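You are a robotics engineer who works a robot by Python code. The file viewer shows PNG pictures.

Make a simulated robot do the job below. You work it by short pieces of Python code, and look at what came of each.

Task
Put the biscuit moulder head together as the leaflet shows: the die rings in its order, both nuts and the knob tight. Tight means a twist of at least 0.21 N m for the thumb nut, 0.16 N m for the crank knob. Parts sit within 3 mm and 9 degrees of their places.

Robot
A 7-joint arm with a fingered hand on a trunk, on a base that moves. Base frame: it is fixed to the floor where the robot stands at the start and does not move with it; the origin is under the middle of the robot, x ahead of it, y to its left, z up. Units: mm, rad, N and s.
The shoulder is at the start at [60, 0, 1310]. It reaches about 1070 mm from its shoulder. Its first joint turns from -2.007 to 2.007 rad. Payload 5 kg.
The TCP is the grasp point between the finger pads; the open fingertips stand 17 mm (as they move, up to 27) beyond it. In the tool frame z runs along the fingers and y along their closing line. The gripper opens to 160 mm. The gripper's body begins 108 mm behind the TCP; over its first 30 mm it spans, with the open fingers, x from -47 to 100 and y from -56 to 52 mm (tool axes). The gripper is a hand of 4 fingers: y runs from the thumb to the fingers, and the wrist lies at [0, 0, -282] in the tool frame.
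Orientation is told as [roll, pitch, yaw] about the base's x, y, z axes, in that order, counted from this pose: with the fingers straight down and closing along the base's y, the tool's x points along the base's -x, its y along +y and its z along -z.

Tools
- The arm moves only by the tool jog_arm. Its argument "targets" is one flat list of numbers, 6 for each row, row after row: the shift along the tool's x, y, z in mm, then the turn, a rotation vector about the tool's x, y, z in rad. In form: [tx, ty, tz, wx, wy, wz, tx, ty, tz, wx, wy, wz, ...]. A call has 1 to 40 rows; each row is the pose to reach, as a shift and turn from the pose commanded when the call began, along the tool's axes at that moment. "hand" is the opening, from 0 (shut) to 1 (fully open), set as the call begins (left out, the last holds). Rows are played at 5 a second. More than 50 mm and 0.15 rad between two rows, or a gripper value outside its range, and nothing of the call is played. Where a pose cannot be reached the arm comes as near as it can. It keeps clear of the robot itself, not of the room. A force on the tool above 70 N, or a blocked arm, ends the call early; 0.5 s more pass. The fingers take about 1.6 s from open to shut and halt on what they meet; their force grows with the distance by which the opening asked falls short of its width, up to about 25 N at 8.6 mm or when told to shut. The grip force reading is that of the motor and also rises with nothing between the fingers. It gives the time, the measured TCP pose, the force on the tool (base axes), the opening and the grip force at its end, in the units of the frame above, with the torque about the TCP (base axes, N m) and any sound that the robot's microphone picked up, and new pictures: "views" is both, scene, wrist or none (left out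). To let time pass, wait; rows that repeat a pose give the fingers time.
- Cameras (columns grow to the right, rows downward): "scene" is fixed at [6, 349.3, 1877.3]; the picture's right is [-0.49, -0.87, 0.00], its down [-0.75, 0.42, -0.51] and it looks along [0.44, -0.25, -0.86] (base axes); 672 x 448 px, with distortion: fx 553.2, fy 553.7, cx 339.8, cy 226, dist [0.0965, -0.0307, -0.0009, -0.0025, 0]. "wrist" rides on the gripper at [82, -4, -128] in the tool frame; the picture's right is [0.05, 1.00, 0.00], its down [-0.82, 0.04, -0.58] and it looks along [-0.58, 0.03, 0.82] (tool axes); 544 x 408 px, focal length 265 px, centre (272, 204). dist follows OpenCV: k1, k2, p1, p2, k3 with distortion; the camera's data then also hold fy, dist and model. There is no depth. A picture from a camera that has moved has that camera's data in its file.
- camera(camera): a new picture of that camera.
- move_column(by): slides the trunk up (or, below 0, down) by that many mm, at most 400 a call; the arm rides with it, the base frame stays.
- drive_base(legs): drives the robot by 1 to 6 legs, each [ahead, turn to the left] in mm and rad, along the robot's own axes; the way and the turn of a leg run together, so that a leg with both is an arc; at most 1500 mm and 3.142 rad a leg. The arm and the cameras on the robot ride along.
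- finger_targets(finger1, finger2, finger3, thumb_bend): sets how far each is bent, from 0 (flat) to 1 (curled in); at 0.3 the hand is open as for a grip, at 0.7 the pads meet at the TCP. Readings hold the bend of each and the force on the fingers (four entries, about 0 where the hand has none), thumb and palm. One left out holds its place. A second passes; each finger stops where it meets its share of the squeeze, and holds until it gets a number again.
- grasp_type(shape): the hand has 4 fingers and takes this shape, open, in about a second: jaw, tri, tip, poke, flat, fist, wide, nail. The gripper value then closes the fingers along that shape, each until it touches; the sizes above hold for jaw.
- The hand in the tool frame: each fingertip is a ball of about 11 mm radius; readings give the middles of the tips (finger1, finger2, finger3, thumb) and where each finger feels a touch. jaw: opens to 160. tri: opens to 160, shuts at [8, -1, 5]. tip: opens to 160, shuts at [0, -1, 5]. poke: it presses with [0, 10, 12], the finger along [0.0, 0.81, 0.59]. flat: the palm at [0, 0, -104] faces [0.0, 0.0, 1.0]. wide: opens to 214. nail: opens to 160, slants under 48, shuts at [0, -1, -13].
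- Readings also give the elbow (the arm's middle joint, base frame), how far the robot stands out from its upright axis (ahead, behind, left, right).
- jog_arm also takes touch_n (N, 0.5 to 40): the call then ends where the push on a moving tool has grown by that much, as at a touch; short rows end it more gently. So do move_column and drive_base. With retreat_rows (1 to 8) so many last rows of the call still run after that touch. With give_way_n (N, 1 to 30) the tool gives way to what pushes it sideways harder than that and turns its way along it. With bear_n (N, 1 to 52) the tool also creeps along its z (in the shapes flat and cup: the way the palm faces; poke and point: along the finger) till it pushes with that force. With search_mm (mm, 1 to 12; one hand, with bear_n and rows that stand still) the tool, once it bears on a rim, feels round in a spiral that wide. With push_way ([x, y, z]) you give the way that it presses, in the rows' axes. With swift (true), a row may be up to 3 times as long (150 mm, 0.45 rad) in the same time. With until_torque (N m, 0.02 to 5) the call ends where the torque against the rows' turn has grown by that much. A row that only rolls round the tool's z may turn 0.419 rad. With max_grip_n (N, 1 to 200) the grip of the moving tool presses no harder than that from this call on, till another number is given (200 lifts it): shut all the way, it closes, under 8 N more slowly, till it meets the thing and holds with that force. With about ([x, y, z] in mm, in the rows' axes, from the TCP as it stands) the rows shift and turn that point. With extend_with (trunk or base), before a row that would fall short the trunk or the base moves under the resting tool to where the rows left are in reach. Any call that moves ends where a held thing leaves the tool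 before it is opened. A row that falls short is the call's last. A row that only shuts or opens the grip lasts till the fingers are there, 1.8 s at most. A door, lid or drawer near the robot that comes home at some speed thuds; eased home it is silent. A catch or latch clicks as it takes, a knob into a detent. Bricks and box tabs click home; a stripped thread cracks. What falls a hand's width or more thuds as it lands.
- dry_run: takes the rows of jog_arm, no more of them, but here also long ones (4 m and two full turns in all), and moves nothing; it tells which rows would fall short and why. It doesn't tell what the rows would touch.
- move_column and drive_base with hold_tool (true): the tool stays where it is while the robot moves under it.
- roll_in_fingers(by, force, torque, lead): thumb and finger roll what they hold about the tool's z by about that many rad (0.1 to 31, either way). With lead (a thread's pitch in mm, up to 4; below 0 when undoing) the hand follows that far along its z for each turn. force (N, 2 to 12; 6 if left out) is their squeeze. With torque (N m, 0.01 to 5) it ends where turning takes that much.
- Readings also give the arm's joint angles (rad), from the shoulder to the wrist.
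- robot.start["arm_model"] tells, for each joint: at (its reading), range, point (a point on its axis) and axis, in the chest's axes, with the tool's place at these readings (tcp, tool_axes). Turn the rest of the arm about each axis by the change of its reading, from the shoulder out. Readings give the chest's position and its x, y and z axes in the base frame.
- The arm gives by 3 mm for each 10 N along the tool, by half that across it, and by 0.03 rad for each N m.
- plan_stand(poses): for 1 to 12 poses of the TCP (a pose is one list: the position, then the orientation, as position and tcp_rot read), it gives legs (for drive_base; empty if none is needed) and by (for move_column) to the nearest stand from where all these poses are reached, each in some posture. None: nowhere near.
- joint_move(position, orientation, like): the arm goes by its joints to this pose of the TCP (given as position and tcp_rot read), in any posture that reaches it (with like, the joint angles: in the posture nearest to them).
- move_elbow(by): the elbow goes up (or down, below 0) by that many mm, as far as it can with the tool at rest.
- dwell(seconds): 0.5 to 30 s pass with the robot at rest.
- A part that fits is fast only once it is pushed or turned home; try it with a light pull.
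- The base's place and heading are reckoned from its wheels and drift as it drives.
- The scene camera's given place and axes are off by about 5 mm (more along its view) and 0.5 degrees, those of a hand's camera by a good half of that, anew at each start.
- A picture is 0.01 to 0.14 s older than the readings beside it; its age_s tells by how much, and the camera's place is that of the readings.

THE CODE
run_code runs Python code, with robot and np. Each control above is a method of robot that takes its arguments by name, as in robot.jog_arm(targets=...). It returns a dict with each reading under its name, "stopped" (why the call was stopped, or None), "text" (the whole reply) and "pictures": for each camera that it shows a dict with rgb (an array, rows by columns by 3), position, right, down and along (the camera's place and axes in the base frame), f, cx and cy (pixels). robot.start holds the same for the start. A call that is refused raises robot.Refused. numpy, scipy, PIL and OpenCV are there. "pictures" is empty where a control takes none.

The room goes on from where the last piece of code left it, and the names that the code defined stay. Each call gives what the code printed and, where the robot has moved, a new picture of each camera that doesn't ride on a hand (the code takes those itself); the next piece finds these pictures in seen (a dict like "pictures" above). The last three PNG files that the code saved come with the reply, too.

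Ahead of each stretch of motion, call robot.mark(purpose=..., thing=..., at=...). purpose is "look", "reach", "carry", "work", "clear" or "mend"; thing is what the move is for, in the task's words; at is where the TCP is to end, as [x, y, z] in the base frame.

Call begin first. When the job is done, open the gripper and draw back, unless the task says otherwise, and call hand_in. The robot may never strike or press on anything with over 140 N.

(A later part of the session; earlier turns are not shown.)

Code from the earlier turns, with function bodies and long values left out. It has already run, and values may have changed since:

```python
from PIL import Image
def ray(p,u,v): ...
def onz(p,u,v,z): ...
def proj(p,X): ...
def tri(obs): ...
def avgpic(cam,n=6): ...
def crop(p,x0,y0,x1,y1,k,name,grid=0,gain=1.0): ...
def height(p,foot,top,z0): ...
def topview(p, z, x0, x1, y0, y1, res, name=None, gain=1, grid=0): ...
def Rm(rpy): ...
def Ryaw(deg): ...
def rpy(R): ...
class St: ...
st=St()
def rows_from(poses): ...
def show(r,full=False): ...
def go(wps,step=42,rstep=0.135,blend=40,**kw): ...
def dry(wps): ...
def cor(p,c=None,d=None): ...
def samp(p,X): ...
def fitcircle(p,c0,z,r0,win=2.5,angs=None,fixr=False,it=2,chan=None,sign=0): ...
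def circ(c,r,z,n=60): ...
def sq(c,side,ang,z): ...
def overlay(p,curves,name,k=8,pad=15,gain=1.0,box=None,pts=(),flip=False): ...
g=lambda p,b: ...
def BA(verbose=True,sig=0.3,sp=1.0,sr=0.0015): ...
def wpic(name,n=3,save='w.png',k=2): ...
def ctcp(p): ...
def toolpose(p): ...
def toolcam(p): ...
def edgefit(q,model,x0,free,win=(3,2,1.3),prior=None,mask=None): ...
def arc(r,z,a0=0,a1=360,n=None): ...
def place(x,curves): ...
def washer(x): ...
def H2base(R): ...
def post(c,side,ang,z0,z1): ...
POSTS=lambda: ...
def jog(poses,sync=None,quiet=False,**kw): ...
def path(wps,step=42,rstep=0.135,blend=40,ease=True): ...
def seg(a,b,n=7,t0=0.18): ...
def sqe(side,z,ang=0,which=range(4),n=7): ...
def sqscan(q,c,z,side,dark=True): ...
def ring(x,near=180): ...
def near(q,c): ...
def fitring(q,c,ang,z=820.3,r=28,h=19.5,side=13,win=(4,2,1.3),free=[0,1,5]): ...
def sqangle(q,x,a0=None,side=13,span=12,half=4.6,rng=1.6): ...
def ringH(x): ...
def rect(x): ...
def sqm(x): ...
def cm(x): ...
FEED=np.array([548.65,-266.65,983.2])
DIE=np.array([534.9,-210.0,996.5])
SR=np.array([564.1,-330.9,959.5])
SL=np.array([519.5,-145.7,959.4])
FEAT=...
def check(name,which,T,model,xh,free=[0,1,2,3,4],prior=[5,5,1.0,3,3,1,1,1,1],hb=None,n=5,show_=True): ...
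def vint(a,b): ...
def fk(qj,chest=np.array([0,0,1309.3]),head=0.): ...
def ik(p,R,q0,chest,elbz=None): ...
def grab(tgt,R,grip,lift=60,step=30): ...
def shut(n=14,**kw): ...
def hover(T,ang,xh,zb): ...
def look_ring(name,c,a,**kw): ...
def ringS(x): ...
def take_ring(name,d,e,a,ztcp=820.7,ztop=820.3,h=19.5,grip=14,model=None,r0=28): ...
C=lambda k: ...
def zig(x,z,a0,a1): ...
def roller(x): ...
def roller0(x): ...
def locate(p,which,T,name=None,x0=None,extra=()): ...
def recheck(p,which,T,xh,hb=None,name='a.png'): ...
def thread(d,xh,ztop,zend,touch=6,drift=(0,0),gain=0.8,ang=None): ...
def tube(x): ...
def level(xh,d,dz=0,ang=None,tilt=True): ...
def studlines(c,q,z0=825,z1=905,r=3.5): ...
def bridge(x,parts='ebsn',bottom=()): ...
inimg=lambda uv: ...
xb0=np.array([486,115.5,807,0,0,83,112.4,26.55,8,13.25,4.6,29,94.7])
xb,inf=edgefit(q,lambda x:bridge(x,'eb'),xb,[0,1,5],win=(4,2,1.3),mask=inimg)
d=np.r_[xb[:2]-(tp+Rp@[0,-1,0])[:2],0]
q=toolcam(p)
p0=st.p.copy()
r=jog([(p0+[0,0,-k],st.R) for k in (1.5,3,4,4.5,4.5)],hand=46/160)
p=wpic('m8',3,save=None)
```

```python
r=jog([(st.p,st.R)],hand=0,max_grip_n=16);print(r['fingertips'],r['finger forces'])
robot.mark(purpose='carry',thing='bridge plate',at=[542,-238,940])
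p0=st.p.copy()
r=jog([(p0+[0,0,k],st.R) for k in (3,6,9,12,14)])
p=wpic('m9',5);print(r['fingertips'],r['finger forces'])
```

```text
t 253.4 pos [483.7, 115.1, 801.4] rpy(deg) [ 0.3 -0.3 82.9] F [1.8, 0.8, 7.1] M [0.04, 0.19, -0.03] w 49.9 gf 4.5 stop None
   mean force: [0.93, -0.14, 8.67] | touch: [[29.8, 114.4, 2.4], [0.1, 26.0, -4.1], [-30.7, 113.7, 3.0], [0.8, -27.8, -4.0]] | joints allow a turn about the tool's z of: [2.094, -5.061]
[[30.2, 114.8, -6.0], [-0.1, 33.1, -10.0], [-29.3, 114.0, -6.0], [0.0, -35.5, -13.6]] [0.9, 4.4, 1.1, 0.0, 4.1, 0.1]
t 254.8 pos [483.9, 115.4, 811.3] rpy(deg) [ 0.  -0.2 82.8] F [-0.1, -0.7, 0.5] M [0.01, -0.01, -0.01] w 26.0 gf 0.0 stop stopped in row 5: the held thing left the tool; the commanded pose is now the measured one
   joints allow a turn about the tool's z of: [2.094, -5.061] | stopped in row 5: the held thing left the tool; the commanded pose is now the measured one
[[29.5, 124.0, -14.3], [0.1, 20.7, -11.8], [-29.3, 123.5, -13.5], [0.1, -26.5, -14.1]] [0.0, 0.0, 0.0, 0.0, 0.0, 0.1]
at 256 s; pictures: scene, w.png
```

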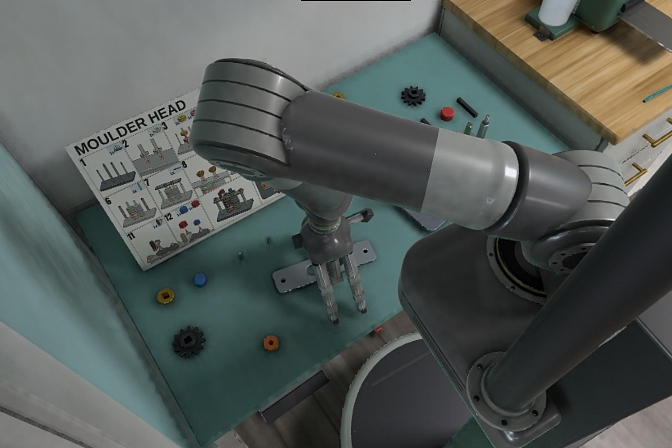

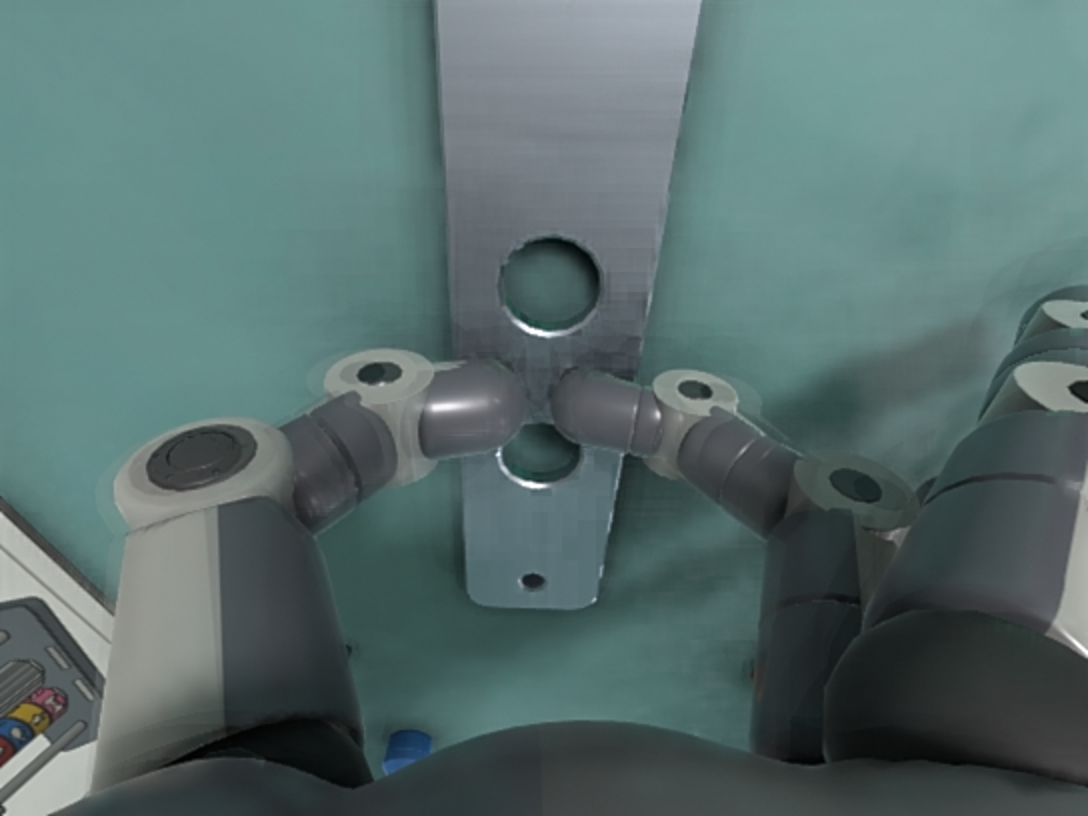

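```python
robot.mark(purpose='mend',thing='bridge plate',at=[485,115,803])
st.R=Ryaw(83);st.p=np.r_[p0[:2],811.3]
r=jog([(st.p,st.R)],hand=50.5/160)
p=wpic('m10',4,save=None);q=cor(p);tp,Rp=toolpose(p);xb,inf=edgefit(q,lambda x:bridge(x,'eb'),xb,[0,1,5],win=(4,2,1.3),mask=inimg)
T=np.array(r['fingertips']);mid=(T[1]+T[3])/2
d=np.r_[xb[:2]-(tp+Rp@[0,-0.7,0])[:2],0];print(xb.round(2),d,inf,r['fingertips'],tp)
crop(p,170,140,380,240,7,'a.png',10,1.3)
```

```text
t 256.4 pos [483.9, 115.5, 811.3] rpy(deg) [ 0.  -0.3 82.8] F [-0.4, -0.4, 0.0] M [0.01, 0.0, 0.02] w 50.6 gf 0.0 stop None
   mean force: [-0.18, -0.06, -0.19] | joints allow a turn about the tool's z of: [2.094, -5.061]
[484.36 114.   807.     0.     0.    83.1  112.4   26.55   8.    13.25   4.6   29.    94.7 ] [ 0.31521912 -0.09324505  0.        ] {'n': 147, 'N': 154, 'good': 0.56, 'rms': 0.65} [[30.1, 125.0, -15.2], [-0.1, 36.0, -10.0], [-29.7, 124.7, -14.8], [-0.3, -36.4, -12.7]] [483.34607741 114.17896424 810.37476959]
at 256 s; pictures: scene, a.png
```

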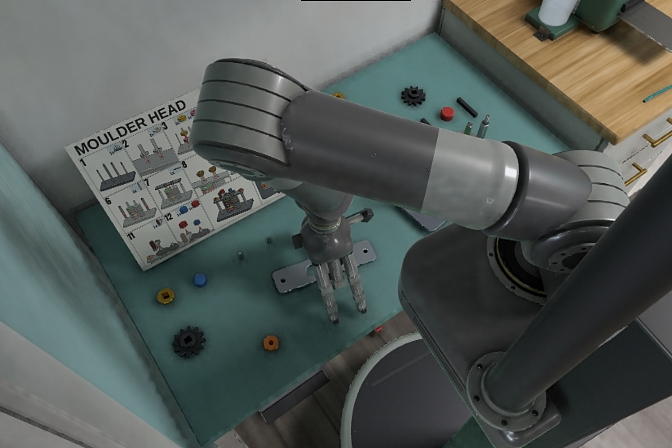

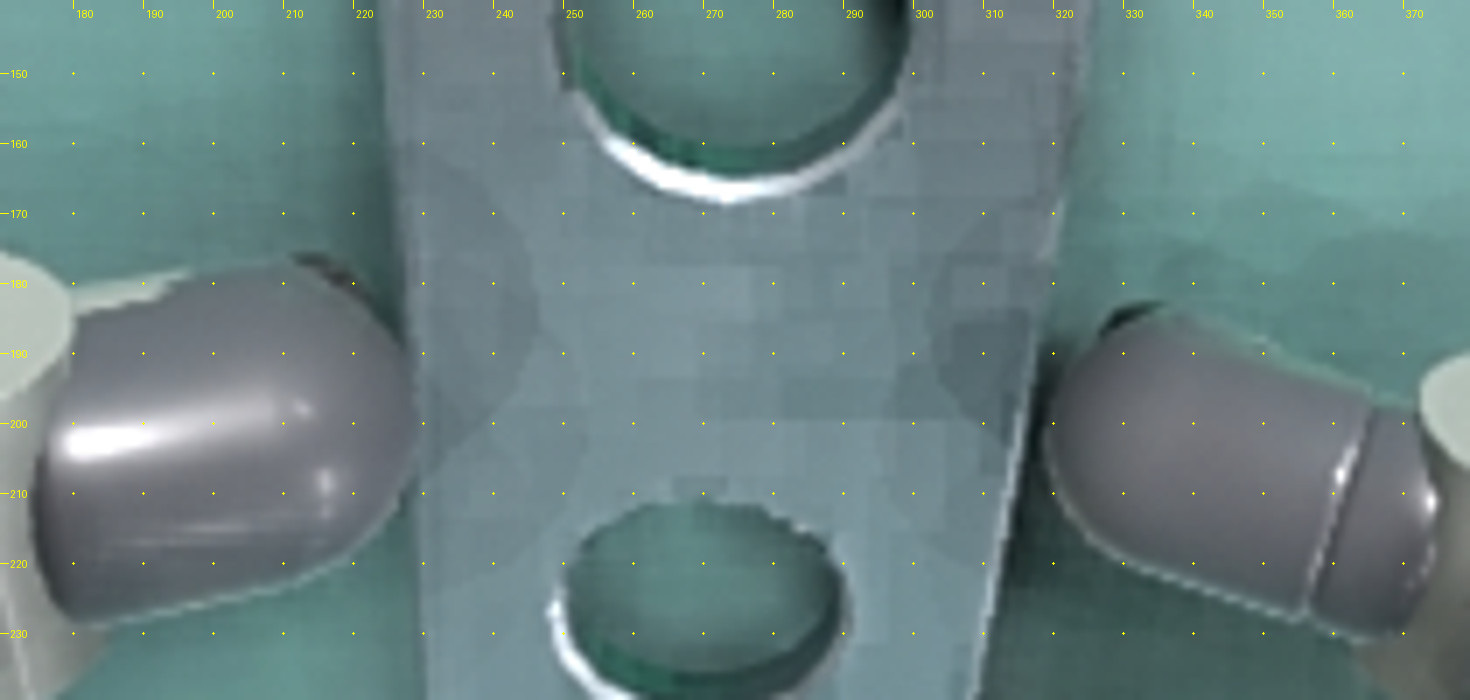

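```python
print(st.p, rpy(st.R))
p=wpic('b3',2)
print({k:v for k,v in st.r.items() if k not in('pictures','text')})
```

```text
[485.18665381 113.84627336 811.3       ] [0.         0.         1.44862328]
{'stopped': None, 't': 256.4, 'position': [483.9, 115.5, 811.3], 'tcp_rot': [0.0, -0.005, 1.446], 'wrist_force': [-0.4, -0.4, 0.0], 'mean force': [-0.18, -0.06, -0.19], 'moment': [0.01, 0.0, 0.02], 'gripper_width': 50.6, 'finger_force': 0.0, 'shape': 'nail', 'bend': [0.01, 0.61, 0.02, 0.45], 'finger forces': [0.1, 0.1, 0.1, 0.1, 0.0, 0.0], 'fingertips': [[30.1, 125.0, -15.2], [-0.1, 36.0, -10.0], [-29.7, 124.7, -14.8], [-0.3, -36.4, -12.7]], 'joint angles': [-1.038, 1.134, -0.49, 2.217, 1.768, 0.545, 2.002], 'elbow': [379.3, 247.3, 1449.5], "joints allow a turn about the tool's z of": [2.094, -5.061], 'trunk travel left (down, up)': [-927.0, 63.0], 'robot x, y, heading': [115.2, -60.2, 0.005], 'stands out': [466.0, 302.0, 393.0, 345.0], 'chest position': [115.3, -58.4, 1317.1], 'chest axes': [[1.0, 0.0018, -0.0001], [-0.0018, 1.0, -0.0002], [0.0001, 0.0002, 1.0]]}
at 256 s; pictures: w.png
```

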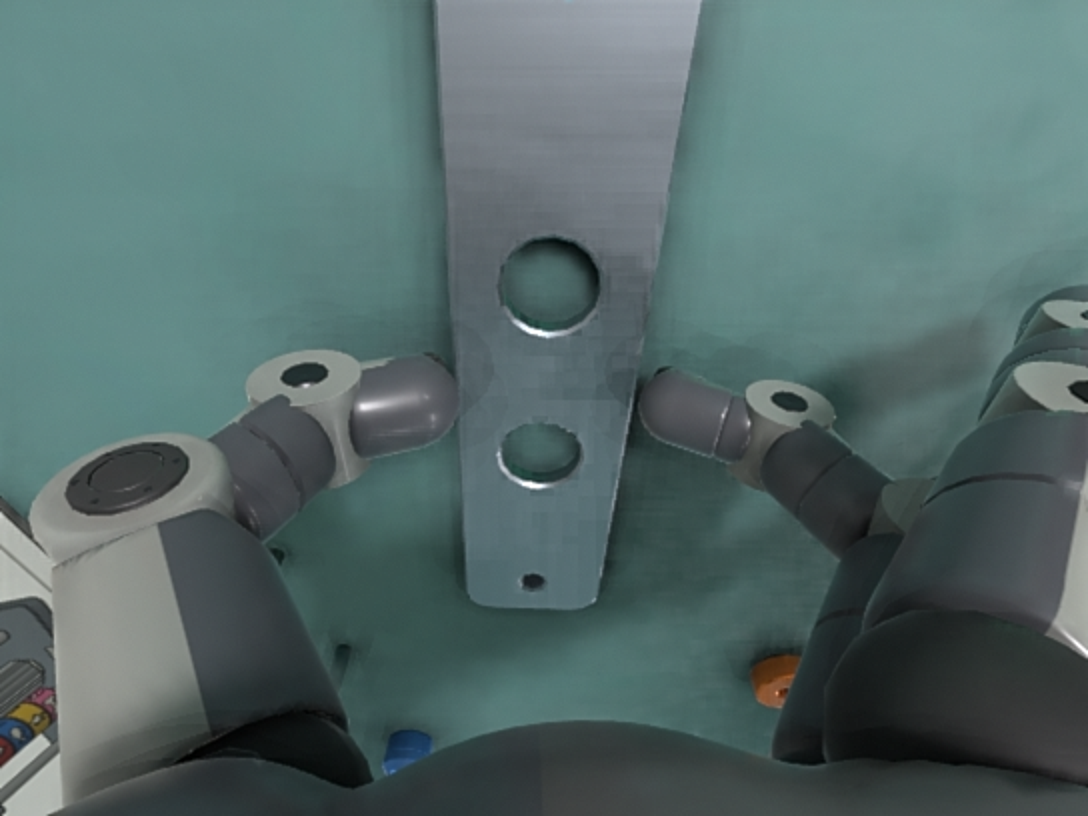

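```python
im=Image.fromarray(p['rgb']).crop((170,150,400,240)).resize((230*6,90*6),Image.BICUBIC)
a=np.array(im).astype(float); a=np.clip(a*1.8,0,255).astype(np.uint8); Image.fromarray(a).save('a.png')
print(st.r['text'])
print([k for k in st.pics.keys()][-15:])
q=toolcam(p); print({k:v for k,v in q.items() if k!='rgb'})
```

```text
t: 256.4
position: [483.9, 115.5, 811.3]
tcp_rot: [0.0, -0.005, 1.446]
wrist_force: [-0.4, -0.4, 0.0]
mean force: [-0.18, -0.06, -0.19]
moment: [0.01, 0.0, 0.02]
gripper_width: 50.6
finger_force: 0.0
shape: nail
bend: [0.01, 0.61, 0.02, 0.45]
finger forces: [0.1, 0.1, 0.1, 0.1, 0.0, 0.0]
fingertips: [[30.1, 125.0, -15.2], [-0.1, 36.0, -10.0], [-29.7, 124.7, -14.8], [-0.3, -36.4, -12.7]]
joint angles: [-1.038, 1.134, -0.49, 2.217, 1.768, 0.545, 2.002]
elbow: [379.3, 247.3, 1449.5]
joints allow a turn about the tool's z of: [2.094, -5.061]
trunk travel left (down, up): [-927.0, 63.0]
robot x, y, heading: [115.2, -60.2, 0.005]
stands out: [466.0, 302.0, 393.0, 345.0]
chest position: [115.3, -58.4, 1317.1]
chest axes: [[1.0, 0.0018, -0.0001], [-0.0018, 1.0, -0.0002], [0.0001, 0.0002, 1.0]]
['l1', 'l2', 'l3', 'l4', 'l5', 'm1', 'm2', 'm3', 'm4', 'm5', 'm6', 'm7', 'm8', 'm9', 'm10']
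{'position': array([-82.45591665,  -5.27165963, 128.1151827 ]), 'right': array([-0.05146382,  0.99867361, -0.00158081]), 'down': array([0.81530785, 0.04292861, 0.57743419]), 'along': array([ 0.57673615,  0.02842812, -0.8164357 ]), 'f': 265.1, 'cx': 272.0, 'cy': 204.0, 'age_s': 0.048, 'std': np.float64(2.1182860858804307), 'tcp': array([483.9, 115.5, 811.3]), 'R': array([[-0.12447109, -0.99222304,  0.00062236],
       [-0.99221064,  0.12447265,  0.00496109],
       [-0.00499998,  0.        , -0.9999875 ]]), 'tips': array([[ 30.1, 125. , -15.2],
       [ -0.1,  36. , -10. ],
       [-29.7, 124.7, -14.8],
       [ -0.3, -36.4, -12.7]]), 'cp': array([485.18665381, 113.84627336, 811.3       ]), 'cR': array([[-0.12186934, -0.99254615,  0.        ],
       [-0.99254615,  0.12186934,  0.        ],
       [ 0.        ,  0.        , -1.        ]])}
at 256 s; pictures: a.png
```

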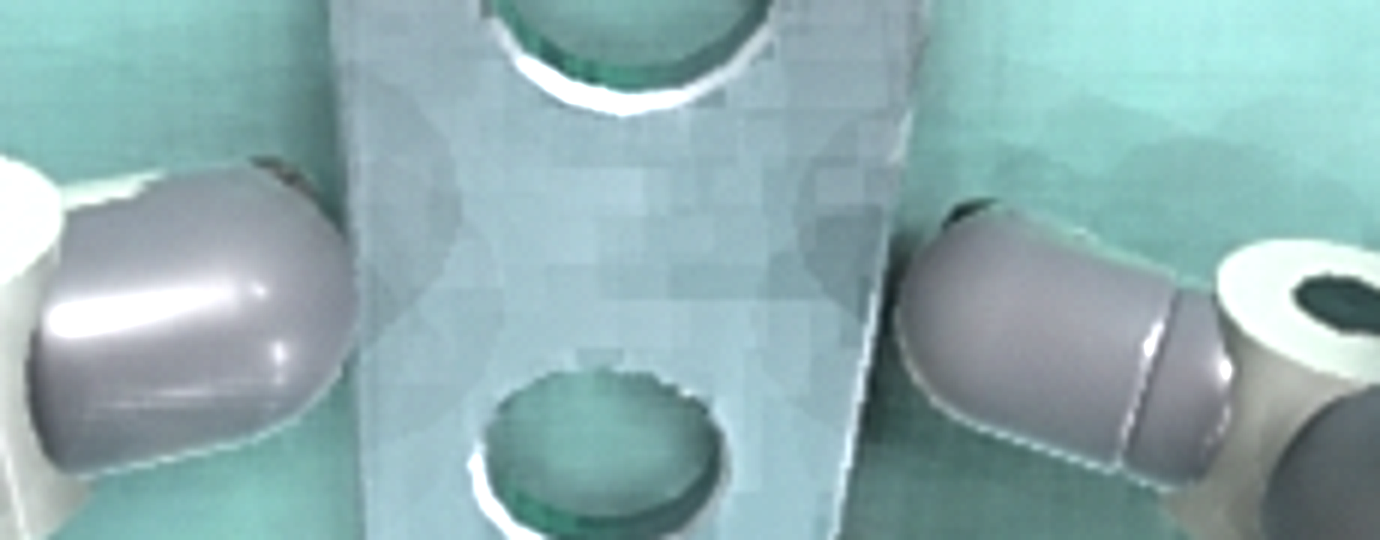

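```python
robot.mark(purpose='mend',thing='bridge plate',at=[485,114,803.3])
t=st.p.copy(); t[2]=803.3
r=go([(t,st.R)],touch_n=4)
print(r['fingertips'],r['finger forces'])
r=shut(4)
print(r['text'])
p=wpic('b4',2)
```

```text
t 257.2 pos [484.1, 115.1, 804.0] rpy(deg) [ 0.  -0.2 82.8] F [0.2, 0.3, -0.2] M [-0.03, -0.01, -0.02] w 50.1 gf 0.1 stop None
   joints allow a turn about the tool's z of: [2.094, -5.061]
[[30.1, 125.0, -15.2], [-0.1, 36.0, -10.0], [-29.7, 124.7, -14.8], [0.5, -38.1, -11.9]] [0.1, 0.0, 0.0, 0.1, 0.0, 0.1]
t 258.3 pos [483.8, 115.1, 804.2] rpy(deg) [ 0.  -0.3 82.8] F [-0.4, 0.2, -0.2] M [0.03, 0.07, -0.01] w 45.5 gf 3.9 stop None
   mean force: [-0.15, 0.01, 0.2] | touch: [-, [1.6, 26.4, -1.2], -, [-1.2, -28.7, -1.4]] | joints allow a turn about the tool's z of: [2.094, -5.061]
[[29.6, 116.5, -6.5], [0.2, 31.4, -11.4], [-30.3, 113.7, -7.1], [-0.2, -35.5, -12.8]] [0.1, 3.5, 0.2, 0.0, 2.8, 0.0]
t: 258.3
position: [483.8, 115.1, 804.2]
tcp_rot: [0.0, -0.005, 1.446]
wrist_force: [-0.4, 0.2, -0.2]
mean force: [-0.15, 0.01, 0.2]
moment: [0.03, 0.07, -0.01]
gripper_width: 45.5
finger_force: 3.9
shape: nail
bend: [0.09, 0.64, 0.11, 0.46]
finger forces: [0.1, 3.5, 0.2, 0.0, 2.8, 0.0]
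fingertips: [[29.6, 116.5, -6.5], [0.2, 31.4, -11.4], [-30.3, 113.7, -7.1], [-0.2, -35.5, -12.8]]
touch: [-, [1.6, 26.4, -1.2], -, [-1.2, -28.7, -1.4]]
joint angles: [-1.038, 1.155, -0.487, 2.206, 1.787, 0.552, 1.988]
elbow: [378.0, 248.3, 1444.1]
joints allow a turn about the tool's z of: [2.094, -5.061]
trunk travel left (down, up): [-927.0, 63.0]
robot x, y, heading: [115.2, -60.2, 0.005]
stands out: [465.0, 302.0, 395.0, 345.0]
chest position: [115.2, -58.4, 1317.1]
chest axes: [[1.0, 0.0018, 0.0], [-0.0018, 1.0, -0.0002], [0.0, 0.0002, 1.0]]
at 258 s; pictures: scene, w.png
```

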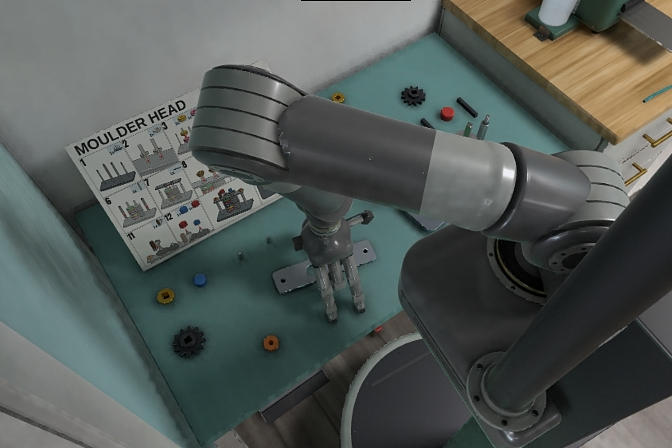

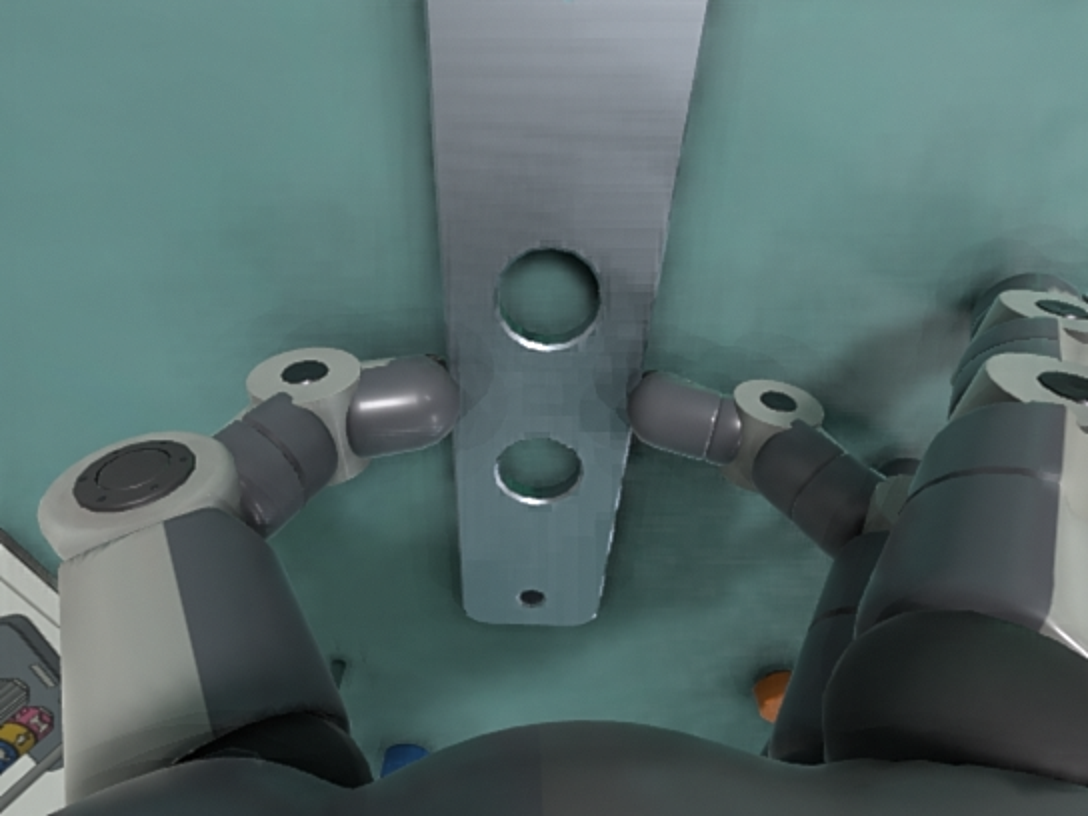

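```python
r=shut(14)
print(r['text'])
p=wpic('b5',2)
```

```text
t 259.0 pos [482.7, 115.2, 804.6] rpy(deg) [ 0.6 -0.3 83. ] F [-3.0, 0.8, 3.0] M [0.11, 0.59, -0.01] w 45.0 gf 14.2 stop None
   mean force: [-1.06, 0.48, 1.62] | touch: [[29.5, 111.0, 5.5], [-0.4, 25.9, -1.0], [-30.1, 109.7, 6.2], [-1.3, -28.4, -1.3]] | joints allow a turn about the tool's z of: [2.094, -5.061]
[[30.2, 109.6, -4.5], [0.1, 31.6, -11.3], [-30.2, 108.4, -2.1], [-0.2, -35.5, -12.8]] [2.3, 8.9, 2.8, 0.0, 8.9, 0.0]
t: 259.0
position: [482.7, 115.2, 804.6]
tcp_rot: [0.011, -0.006, 1.449]
wrist_force: [-3.0, 0.8, 3.0]
mean force: [-1.06, 0.48, 1.62]
moment: [0.11, 0.59, -0.01]
gripper_width: 45.0
finger_force: 14.2
shape: nail
bend: [0.14, 0.64, 0.15, 0.46]
finger forces: [2.3, 8.9, 2.8, 0.0, 8.9, 0.0]
fingertips: [[30.2, 109.6, -4.5], [0.1, 31.6, -11.3], [-30.2, 108.4, -2.1], [-0.2, -35.5, -12.8]]
touch: [[29.5, 111.0, 5.5], [-0.4, 25.9, -1.0], [-30.1, 109.7, 6.2], [-1.3, -28.4, -1.3]]
joint angles: [-1.025, 1.15, -0.48, 2.203, 1.758, 0.55, 2.004]
elbow: [382.1, 246.1, 1445.1]
joints allow a turn about the tool's z of: [2.094, -5.061]
trunk travel left (down, up): [-927.0, 63.0]
robot x, y, heading: [115.2, -60.2, 0.005]
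stands out: [464.0, 302.0, 392.0, 345.0]
chest position: [115.0, -58.5, 1317.2]
chest axes: [[1.0, 0.0018, 0.0002], [-0.0018, 1.0, -0.0002], [-0.0002, 0.0002, 1.0]]
at 259 s; pictures: scene, w.png
```

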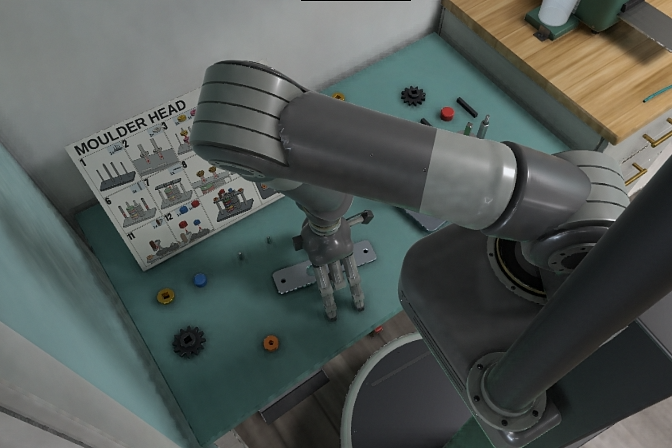

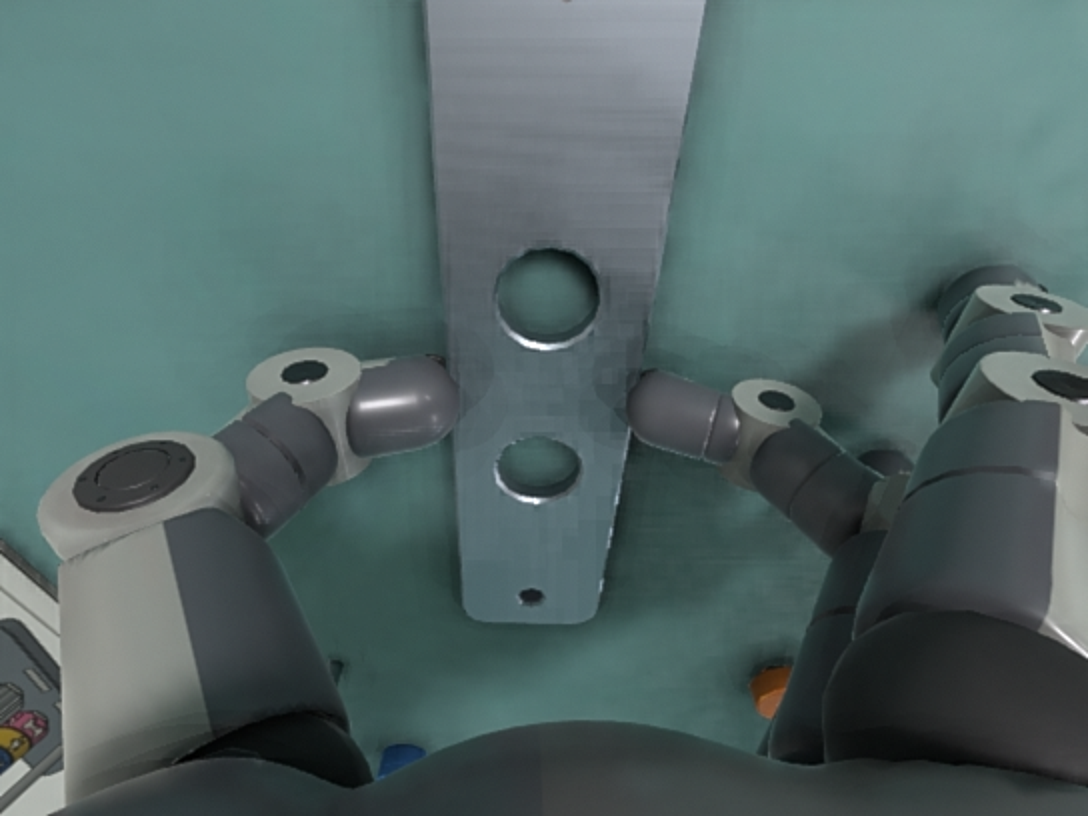

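```python
robot.mark(purpose='carry',thing='bridge plate',at=[485,114,816])
t=st.p.copy()
r=jog([(t+[0,0,4],st.R),(t+[0,0,8],st.R),(t+[0,0,13],st.R)])
print(r['text'])
p=wpic('b6',2)
```

```text
t 260.1 pos [484.5, 114.5, 815.9] rpy(deg) [-0.1 -0.2 82.9] F [-0.3, 0.2, -1.8] M [-0.01, 0.01, 0.02] w 45.0 gf 13.9 stop None
   touch: [-, [0.0, 26.0, -0.6], -, [-0.7, -28.1, -1.3]] | joints allow a turn about the tool's z of: [2.094, -5.061]
t: 260.1
position: [484.5, 114.5, 815.9]
tcp_rot: [-0.002, -0.003, 1.447]
wrist_force: [-0.3, 0.2, -1.8]
moment: [-0.01, 0.01, 0.02]
gripper_width: 45.0
finger_force: 13.9
shape: nail
bend: [0.22, 0.64, 0.22, 0.46]
finger forces: [0.1, 10.9, 0.1, 0.0, 10.7, 0.0]
fingertips: [[30.2, 99.5, 3.3], [0.7, 31.9, -11.0], [-30.2, 99.6, 3.9], [-0.2, -35.5, -12.8]]
touch: [-, [0.0, 26.0, -0.6], -, [-0.7, -28.1, -1.3]]
joint angles: [-1.035, 1.119, -0.49, 2.225, 1.752, 0.538, 2.012]
elbow: [377.2, 249.2, 1452.1]
joints allow a turn about the tool's z of: [2.094, -5.061]
trunk travel left (down, up): [-927.0, 63.0]
robot x, y, heading: [115.3, -60.2, 0.005]
stands out: [466.0, 302.0, 390.0, 345.0]
chest position: [115.4, -58.4, 1317.1]
chest axes: [[1.0, 0.0017, -0.0001], [-0.0017, 1.0, -0.0002], [0.0001, 0.0002, 1.0]]
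at 260 s; pictures: scene, w.png
```

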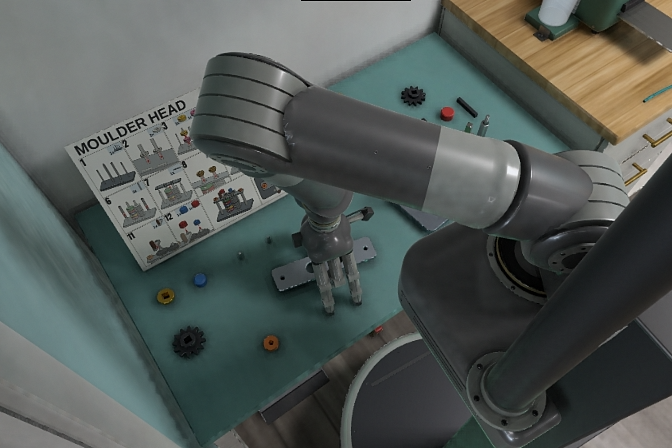

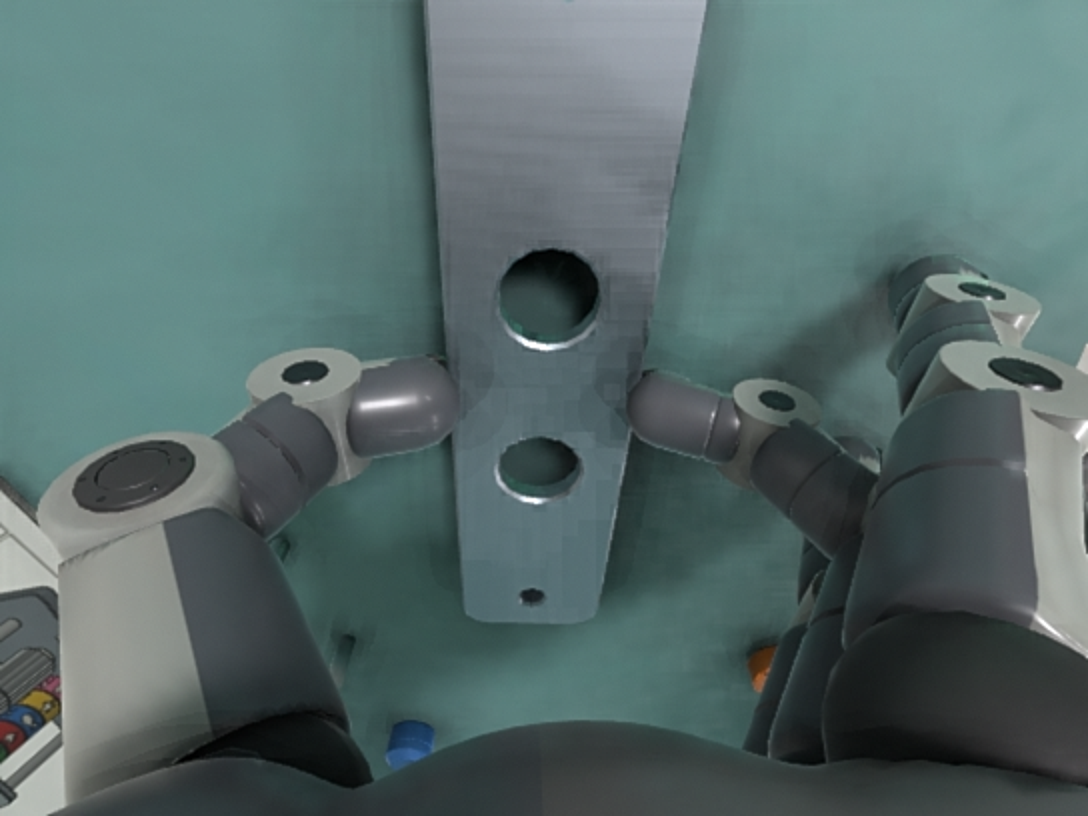

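```python
p=wpic('b7',3)
print(xb)
```

```text
[484.35595535 113.99941501 807.           0.           0.          83.09743241 112.4         26.55         8.          13.25         4.6         29.
  94.7       ]
at 260 s; pictures: w.png
```

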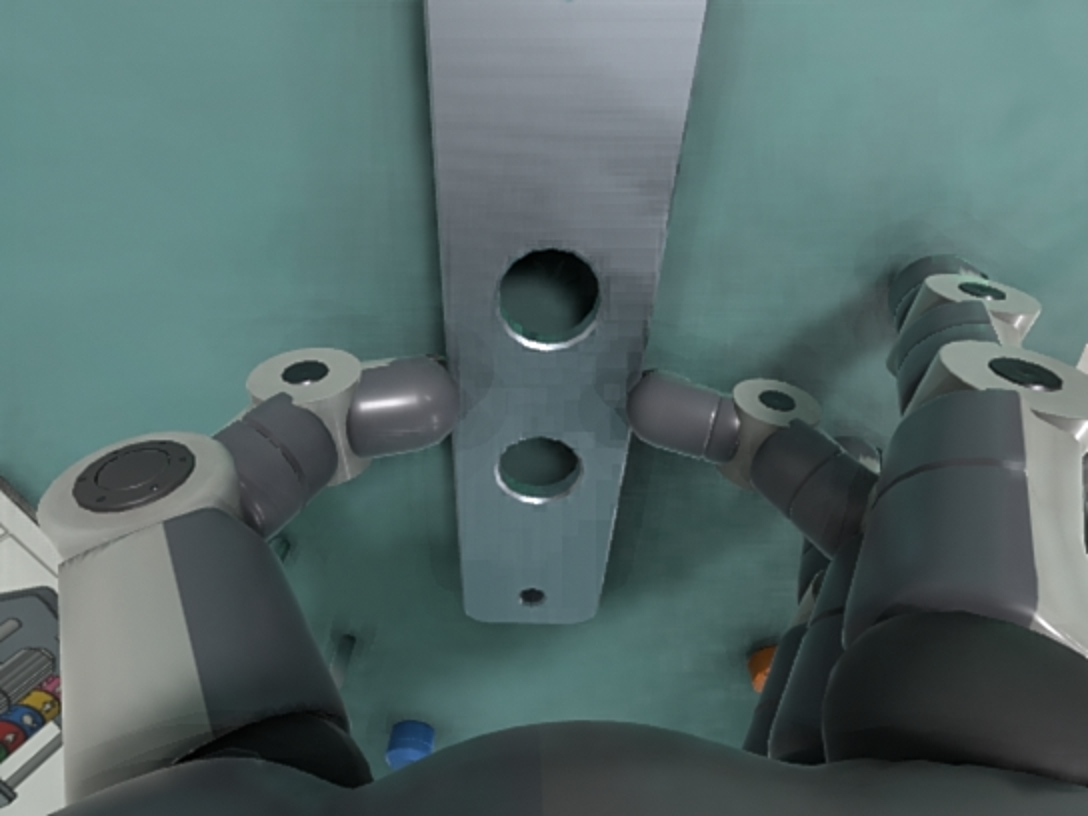

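```python
xh0=np.array(xb0,float); xh0[:6]=[0.3,-0.8,3.3,0,0,0]
for n in ('b4','b5','b6','b7'):
    q=toolcam(st.pics[n])
    x,inf=edgefit(q,bridge,xh0,[0,1,2,3,4,5],prior=[3,3,1.5,2,2,2]+[1]*7,mask=inimg)
    print(n,x[:6].round(2),inf)
xhB=x
overlay(q,bridge(x),'a.png',k=4,box=(180,0,380,330),gain=1.3)
print(FEAT.keys(),DIE,FEED,SL,SR)
```

```text
b4 [ 1.53 -1.54  1.74  0.73 -0.3   0.13] {'n': 172, 'N': 204, 'good': 0.76, 'rms': 0.53}
b5 [ 1.25 -1.79  1.7   0.84 -0.09  0.19] {'n': 171, 'N': 204, 'good': 0.72, 'rms': 0.54}
b6 [ 0.99 -1.68  2.53  0.13  0.28  0.25] {'n': 172, 'N': 204, 'good': 0.65, 'rms': 0.56}
b7 [ 1.03 -1.68  2.49  0.12  0.28  0.25] {'n': 172, 'N': 204, 'good': 0.66, 'rms': 0.56}
dict_keys(['F', 'D', 'f', 'R', 'L', 'd']) [ 534.9 -210.   996.5] [ 548.65 -266.65  983.2 ] [ 519.5 -145.7  959.4] [ 564.1 -330.9  959.5]
at 260 s; pictures: a.png
```

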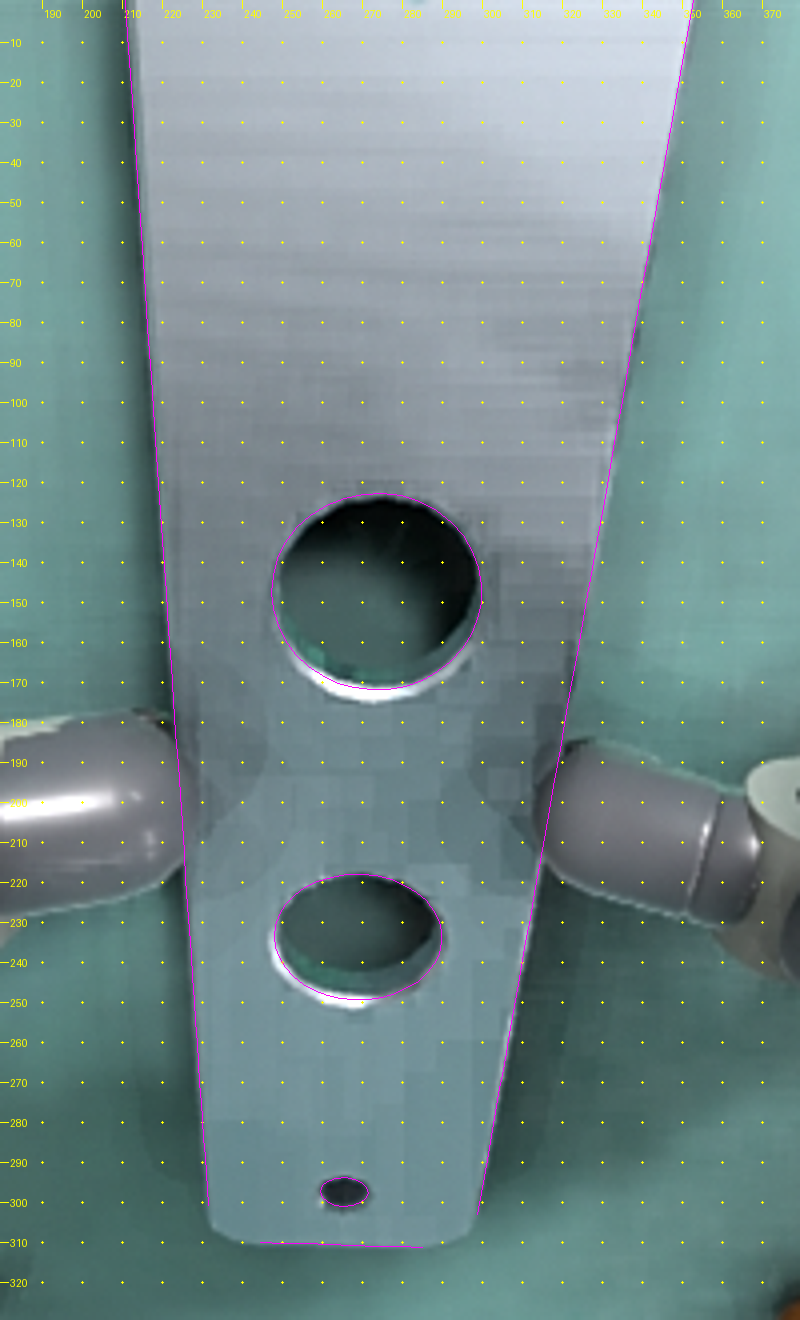

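```python
CB=(SL+SR)/2; angB=np.degrees(np.arctan2(*(SL-SR)[1::-1])); print(CB,angB)
R=Ryaw(angB-xhB[5]); off=H2base(R)@np.array([xhB[0],xhB[1],xhB[2]-8])
tgt=np.r_[CB[:2],1008]-off; print(tgt)
robot.mark(purpose='carry',thing='bridge plate',at=tgt.round(0).tolist())
wps=[(np.array([490,95,900.]),Ryaw(87)),(np.array([505,10,1030.]),Ryaw(95)),(np.r_[tgt[:2],1030],R),(tgt,R)]
r=go(wps,step=32,blend=45)
print(r['touch'] if 'touch' in r else None,r['finger forces'])
p=wpic('b8',4)
x,inf=edgefit(toolcam(p),bridge,xhB,[0,1,2,3,4,5],prior=[3,3,1.5,2,2,2]+[1]*7,mask=inimg);print(x[:6].round(2),inf)
```

```text
[ 541.8  -238.3   959.45] 103.54018850753124
[ 540.39733876 -239.68903506 1013.51329877]
t 264.0 pos [538.0, -239.8, 1013.0] rpy(deg) [ -0.1  -0.2 103.3] F [0.1, 0.5, -2.4] M [0.0, -0.02, 0.0] w 44.9 gf 13.4 stop None
   touch: [-, [0.2, 26.0, -0.7], -, [-0.9, -27.8, -0.8]] | joints allow a turn about the tool's z of: [2.443, -6.109]
[None, [0.2, 26.0, -0.7], None, [-0.9, -27.8, -0.8]] [0.0, 10.2, 0.1, 0.0, 10.0, 0.0]
[ 1.04 -1.87  2.43 -0.16  0.51  0.22] {'n': 167, 'N': 204, 'good': 0.67, 'rms': 0.62}
at 264 s; pictures: scene, w.png
```

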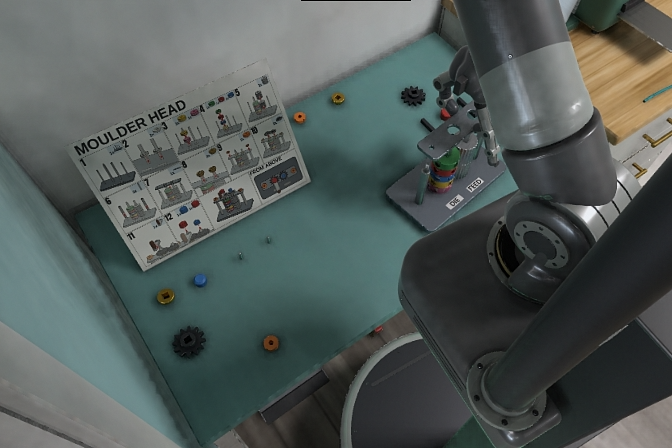

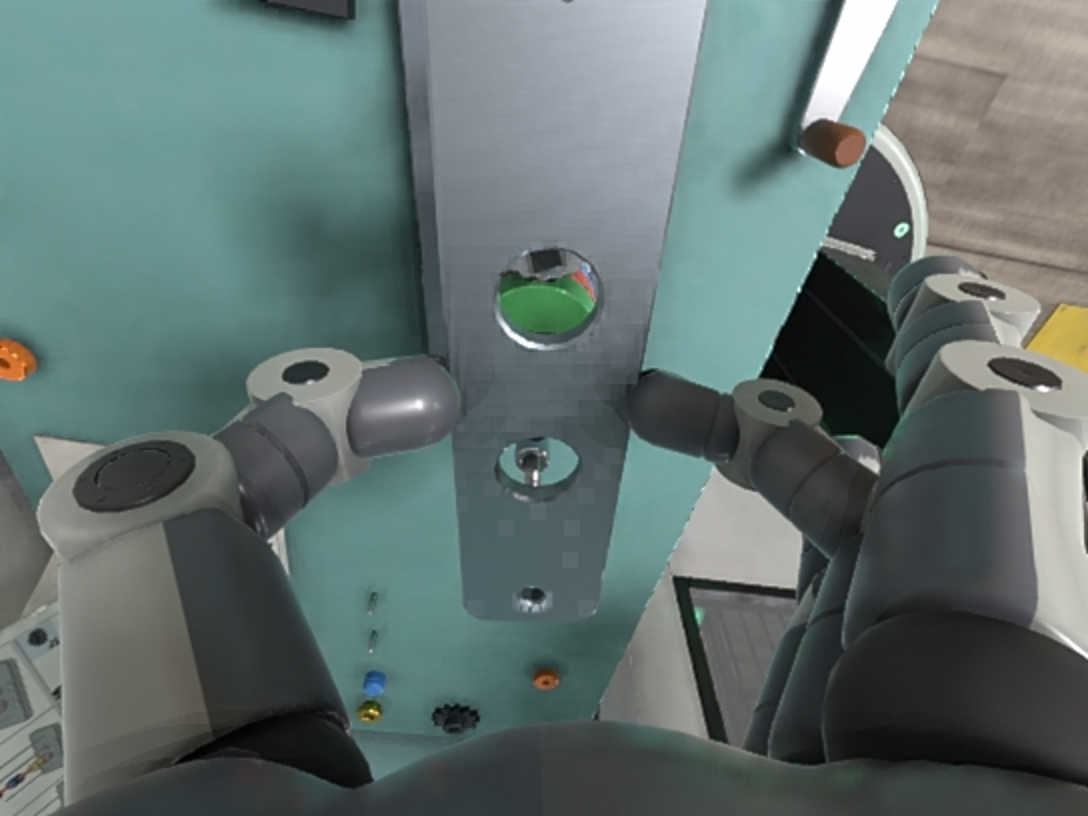

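```python
for k,v in FEAT.items(): print(k,[c.shape for c in v()], v()[0].mean(0).round(1))
tp,Rp=toolpose(p);Hb=H2base(Rp)
cs=[c for w in 'fLRd' for c in FEAT[w]()]+[c@Hb.T+tp for c in bridge(x)]
overlay(cor(p),cs,'a.png',k=7,box=(215,105,335,265),gain=1.3)
print(tp,st.p)
```

```text
F [(7, 3), (13, 3), (7, 3), (13, 3)] [ 502.1 -307.3  816.8]
D [(7, 3), (13, 3), (7, 3), (13, 3)] [ 485.8 -239.3  816.9]
f [(9, 3), (9, 3), (9, 3), (9, 3)] [ 546.5 -262.7  983.2]
R [(37, 3)] [ 564.2 -330.9  959.5]
L [(37, 3)] [ 519.6 -145.7  959.4]
d [(9, 3), (9, 3), (9, 3), (9, 3)] [ 533.5 -204.2  981.7]
[ 538.39913863 -240.45129793 1012.53606808] [ 540.39733876 -239.68903506 1013.51329877]
at 264 s; pictures: a.png
```

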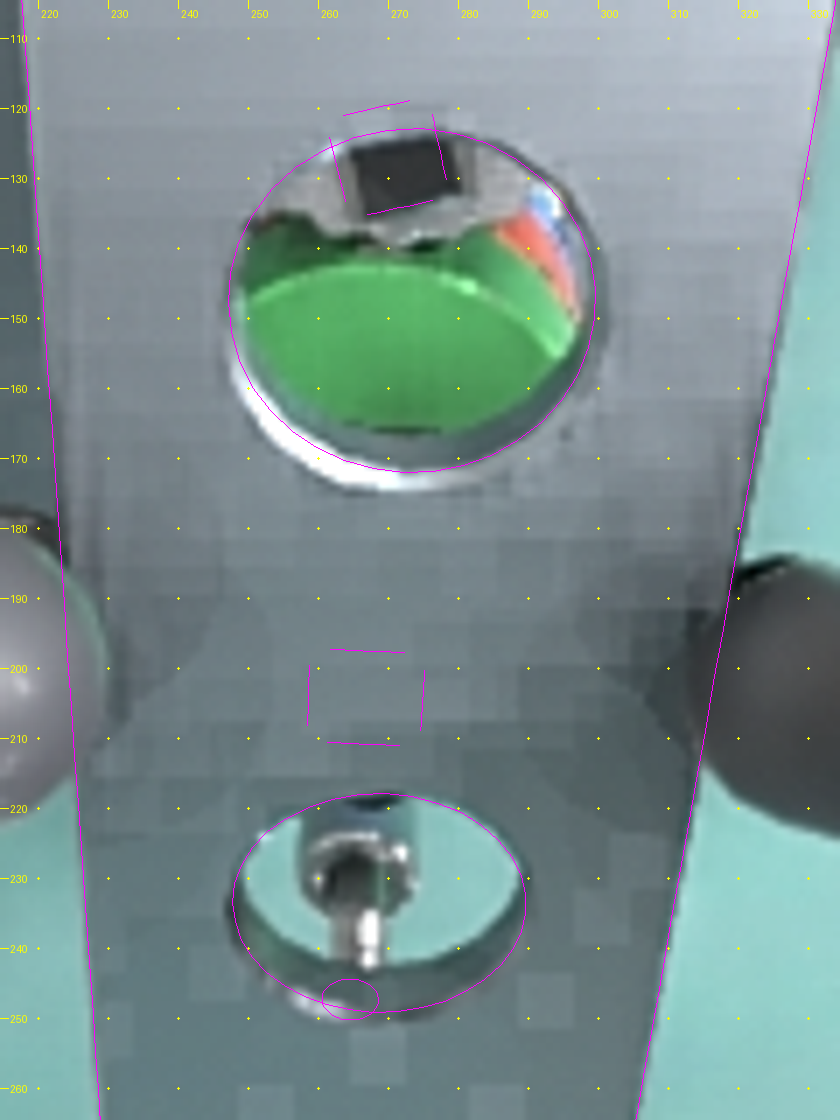

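```python
t=st.p.copy(); t[2]=970
robot.mark(purpose='carry',thing='bridge plate',at=[540,-240,941])
r=go([(t,st.R)],step=14,touch_n=3)
p=wpic('b9',5)
x,inf=edgefit(toolcam(p),bridge,xhB,[0,1,2,3,4,5],prior=[3,3,1.5,2,2,2]+[1]*7,mask=inimg);print(x[:6].round(2),inf)
tp,Rp=toolpose(p);Hb=H2base(Rp)
cs=[c for w in 'fLRd' for c in FEAT[w]()]+[c@Hb.T+tp for c in bridge(x)]
overlay(cor(p),cs,'a.png',k=5,box=(205,110,335,320),gain=1.3)
print(tp,st.p)
```

```text
t 266.2 pos [539.1, -240.7, 968.3] rpy(deg) [ -0.1  -0.1 103.3] F [-0.2, -0.7, -3.1] M [-0.02, -0.01, 0.03] w 44.9 gf 14.0 stop None
   touch: [-, [-0.1, 26.4, -1.2], -, [-0.5, -28.2, -1.1]] | joints allow a turn about the tool's z of: [2.094, -6.109]
[ 1.05 -1.84  2.45 -0.79  0.6   0.23] {'n': 170, 'N': 204, 'good': 0.61, 'rms': 0.67}
[ 540.65498856 -240.70065885  967.3044081 ] [ 540.39733876 -239.68903506  970.        ]
at 266 s; pictures: scene, w.png, a.png
```

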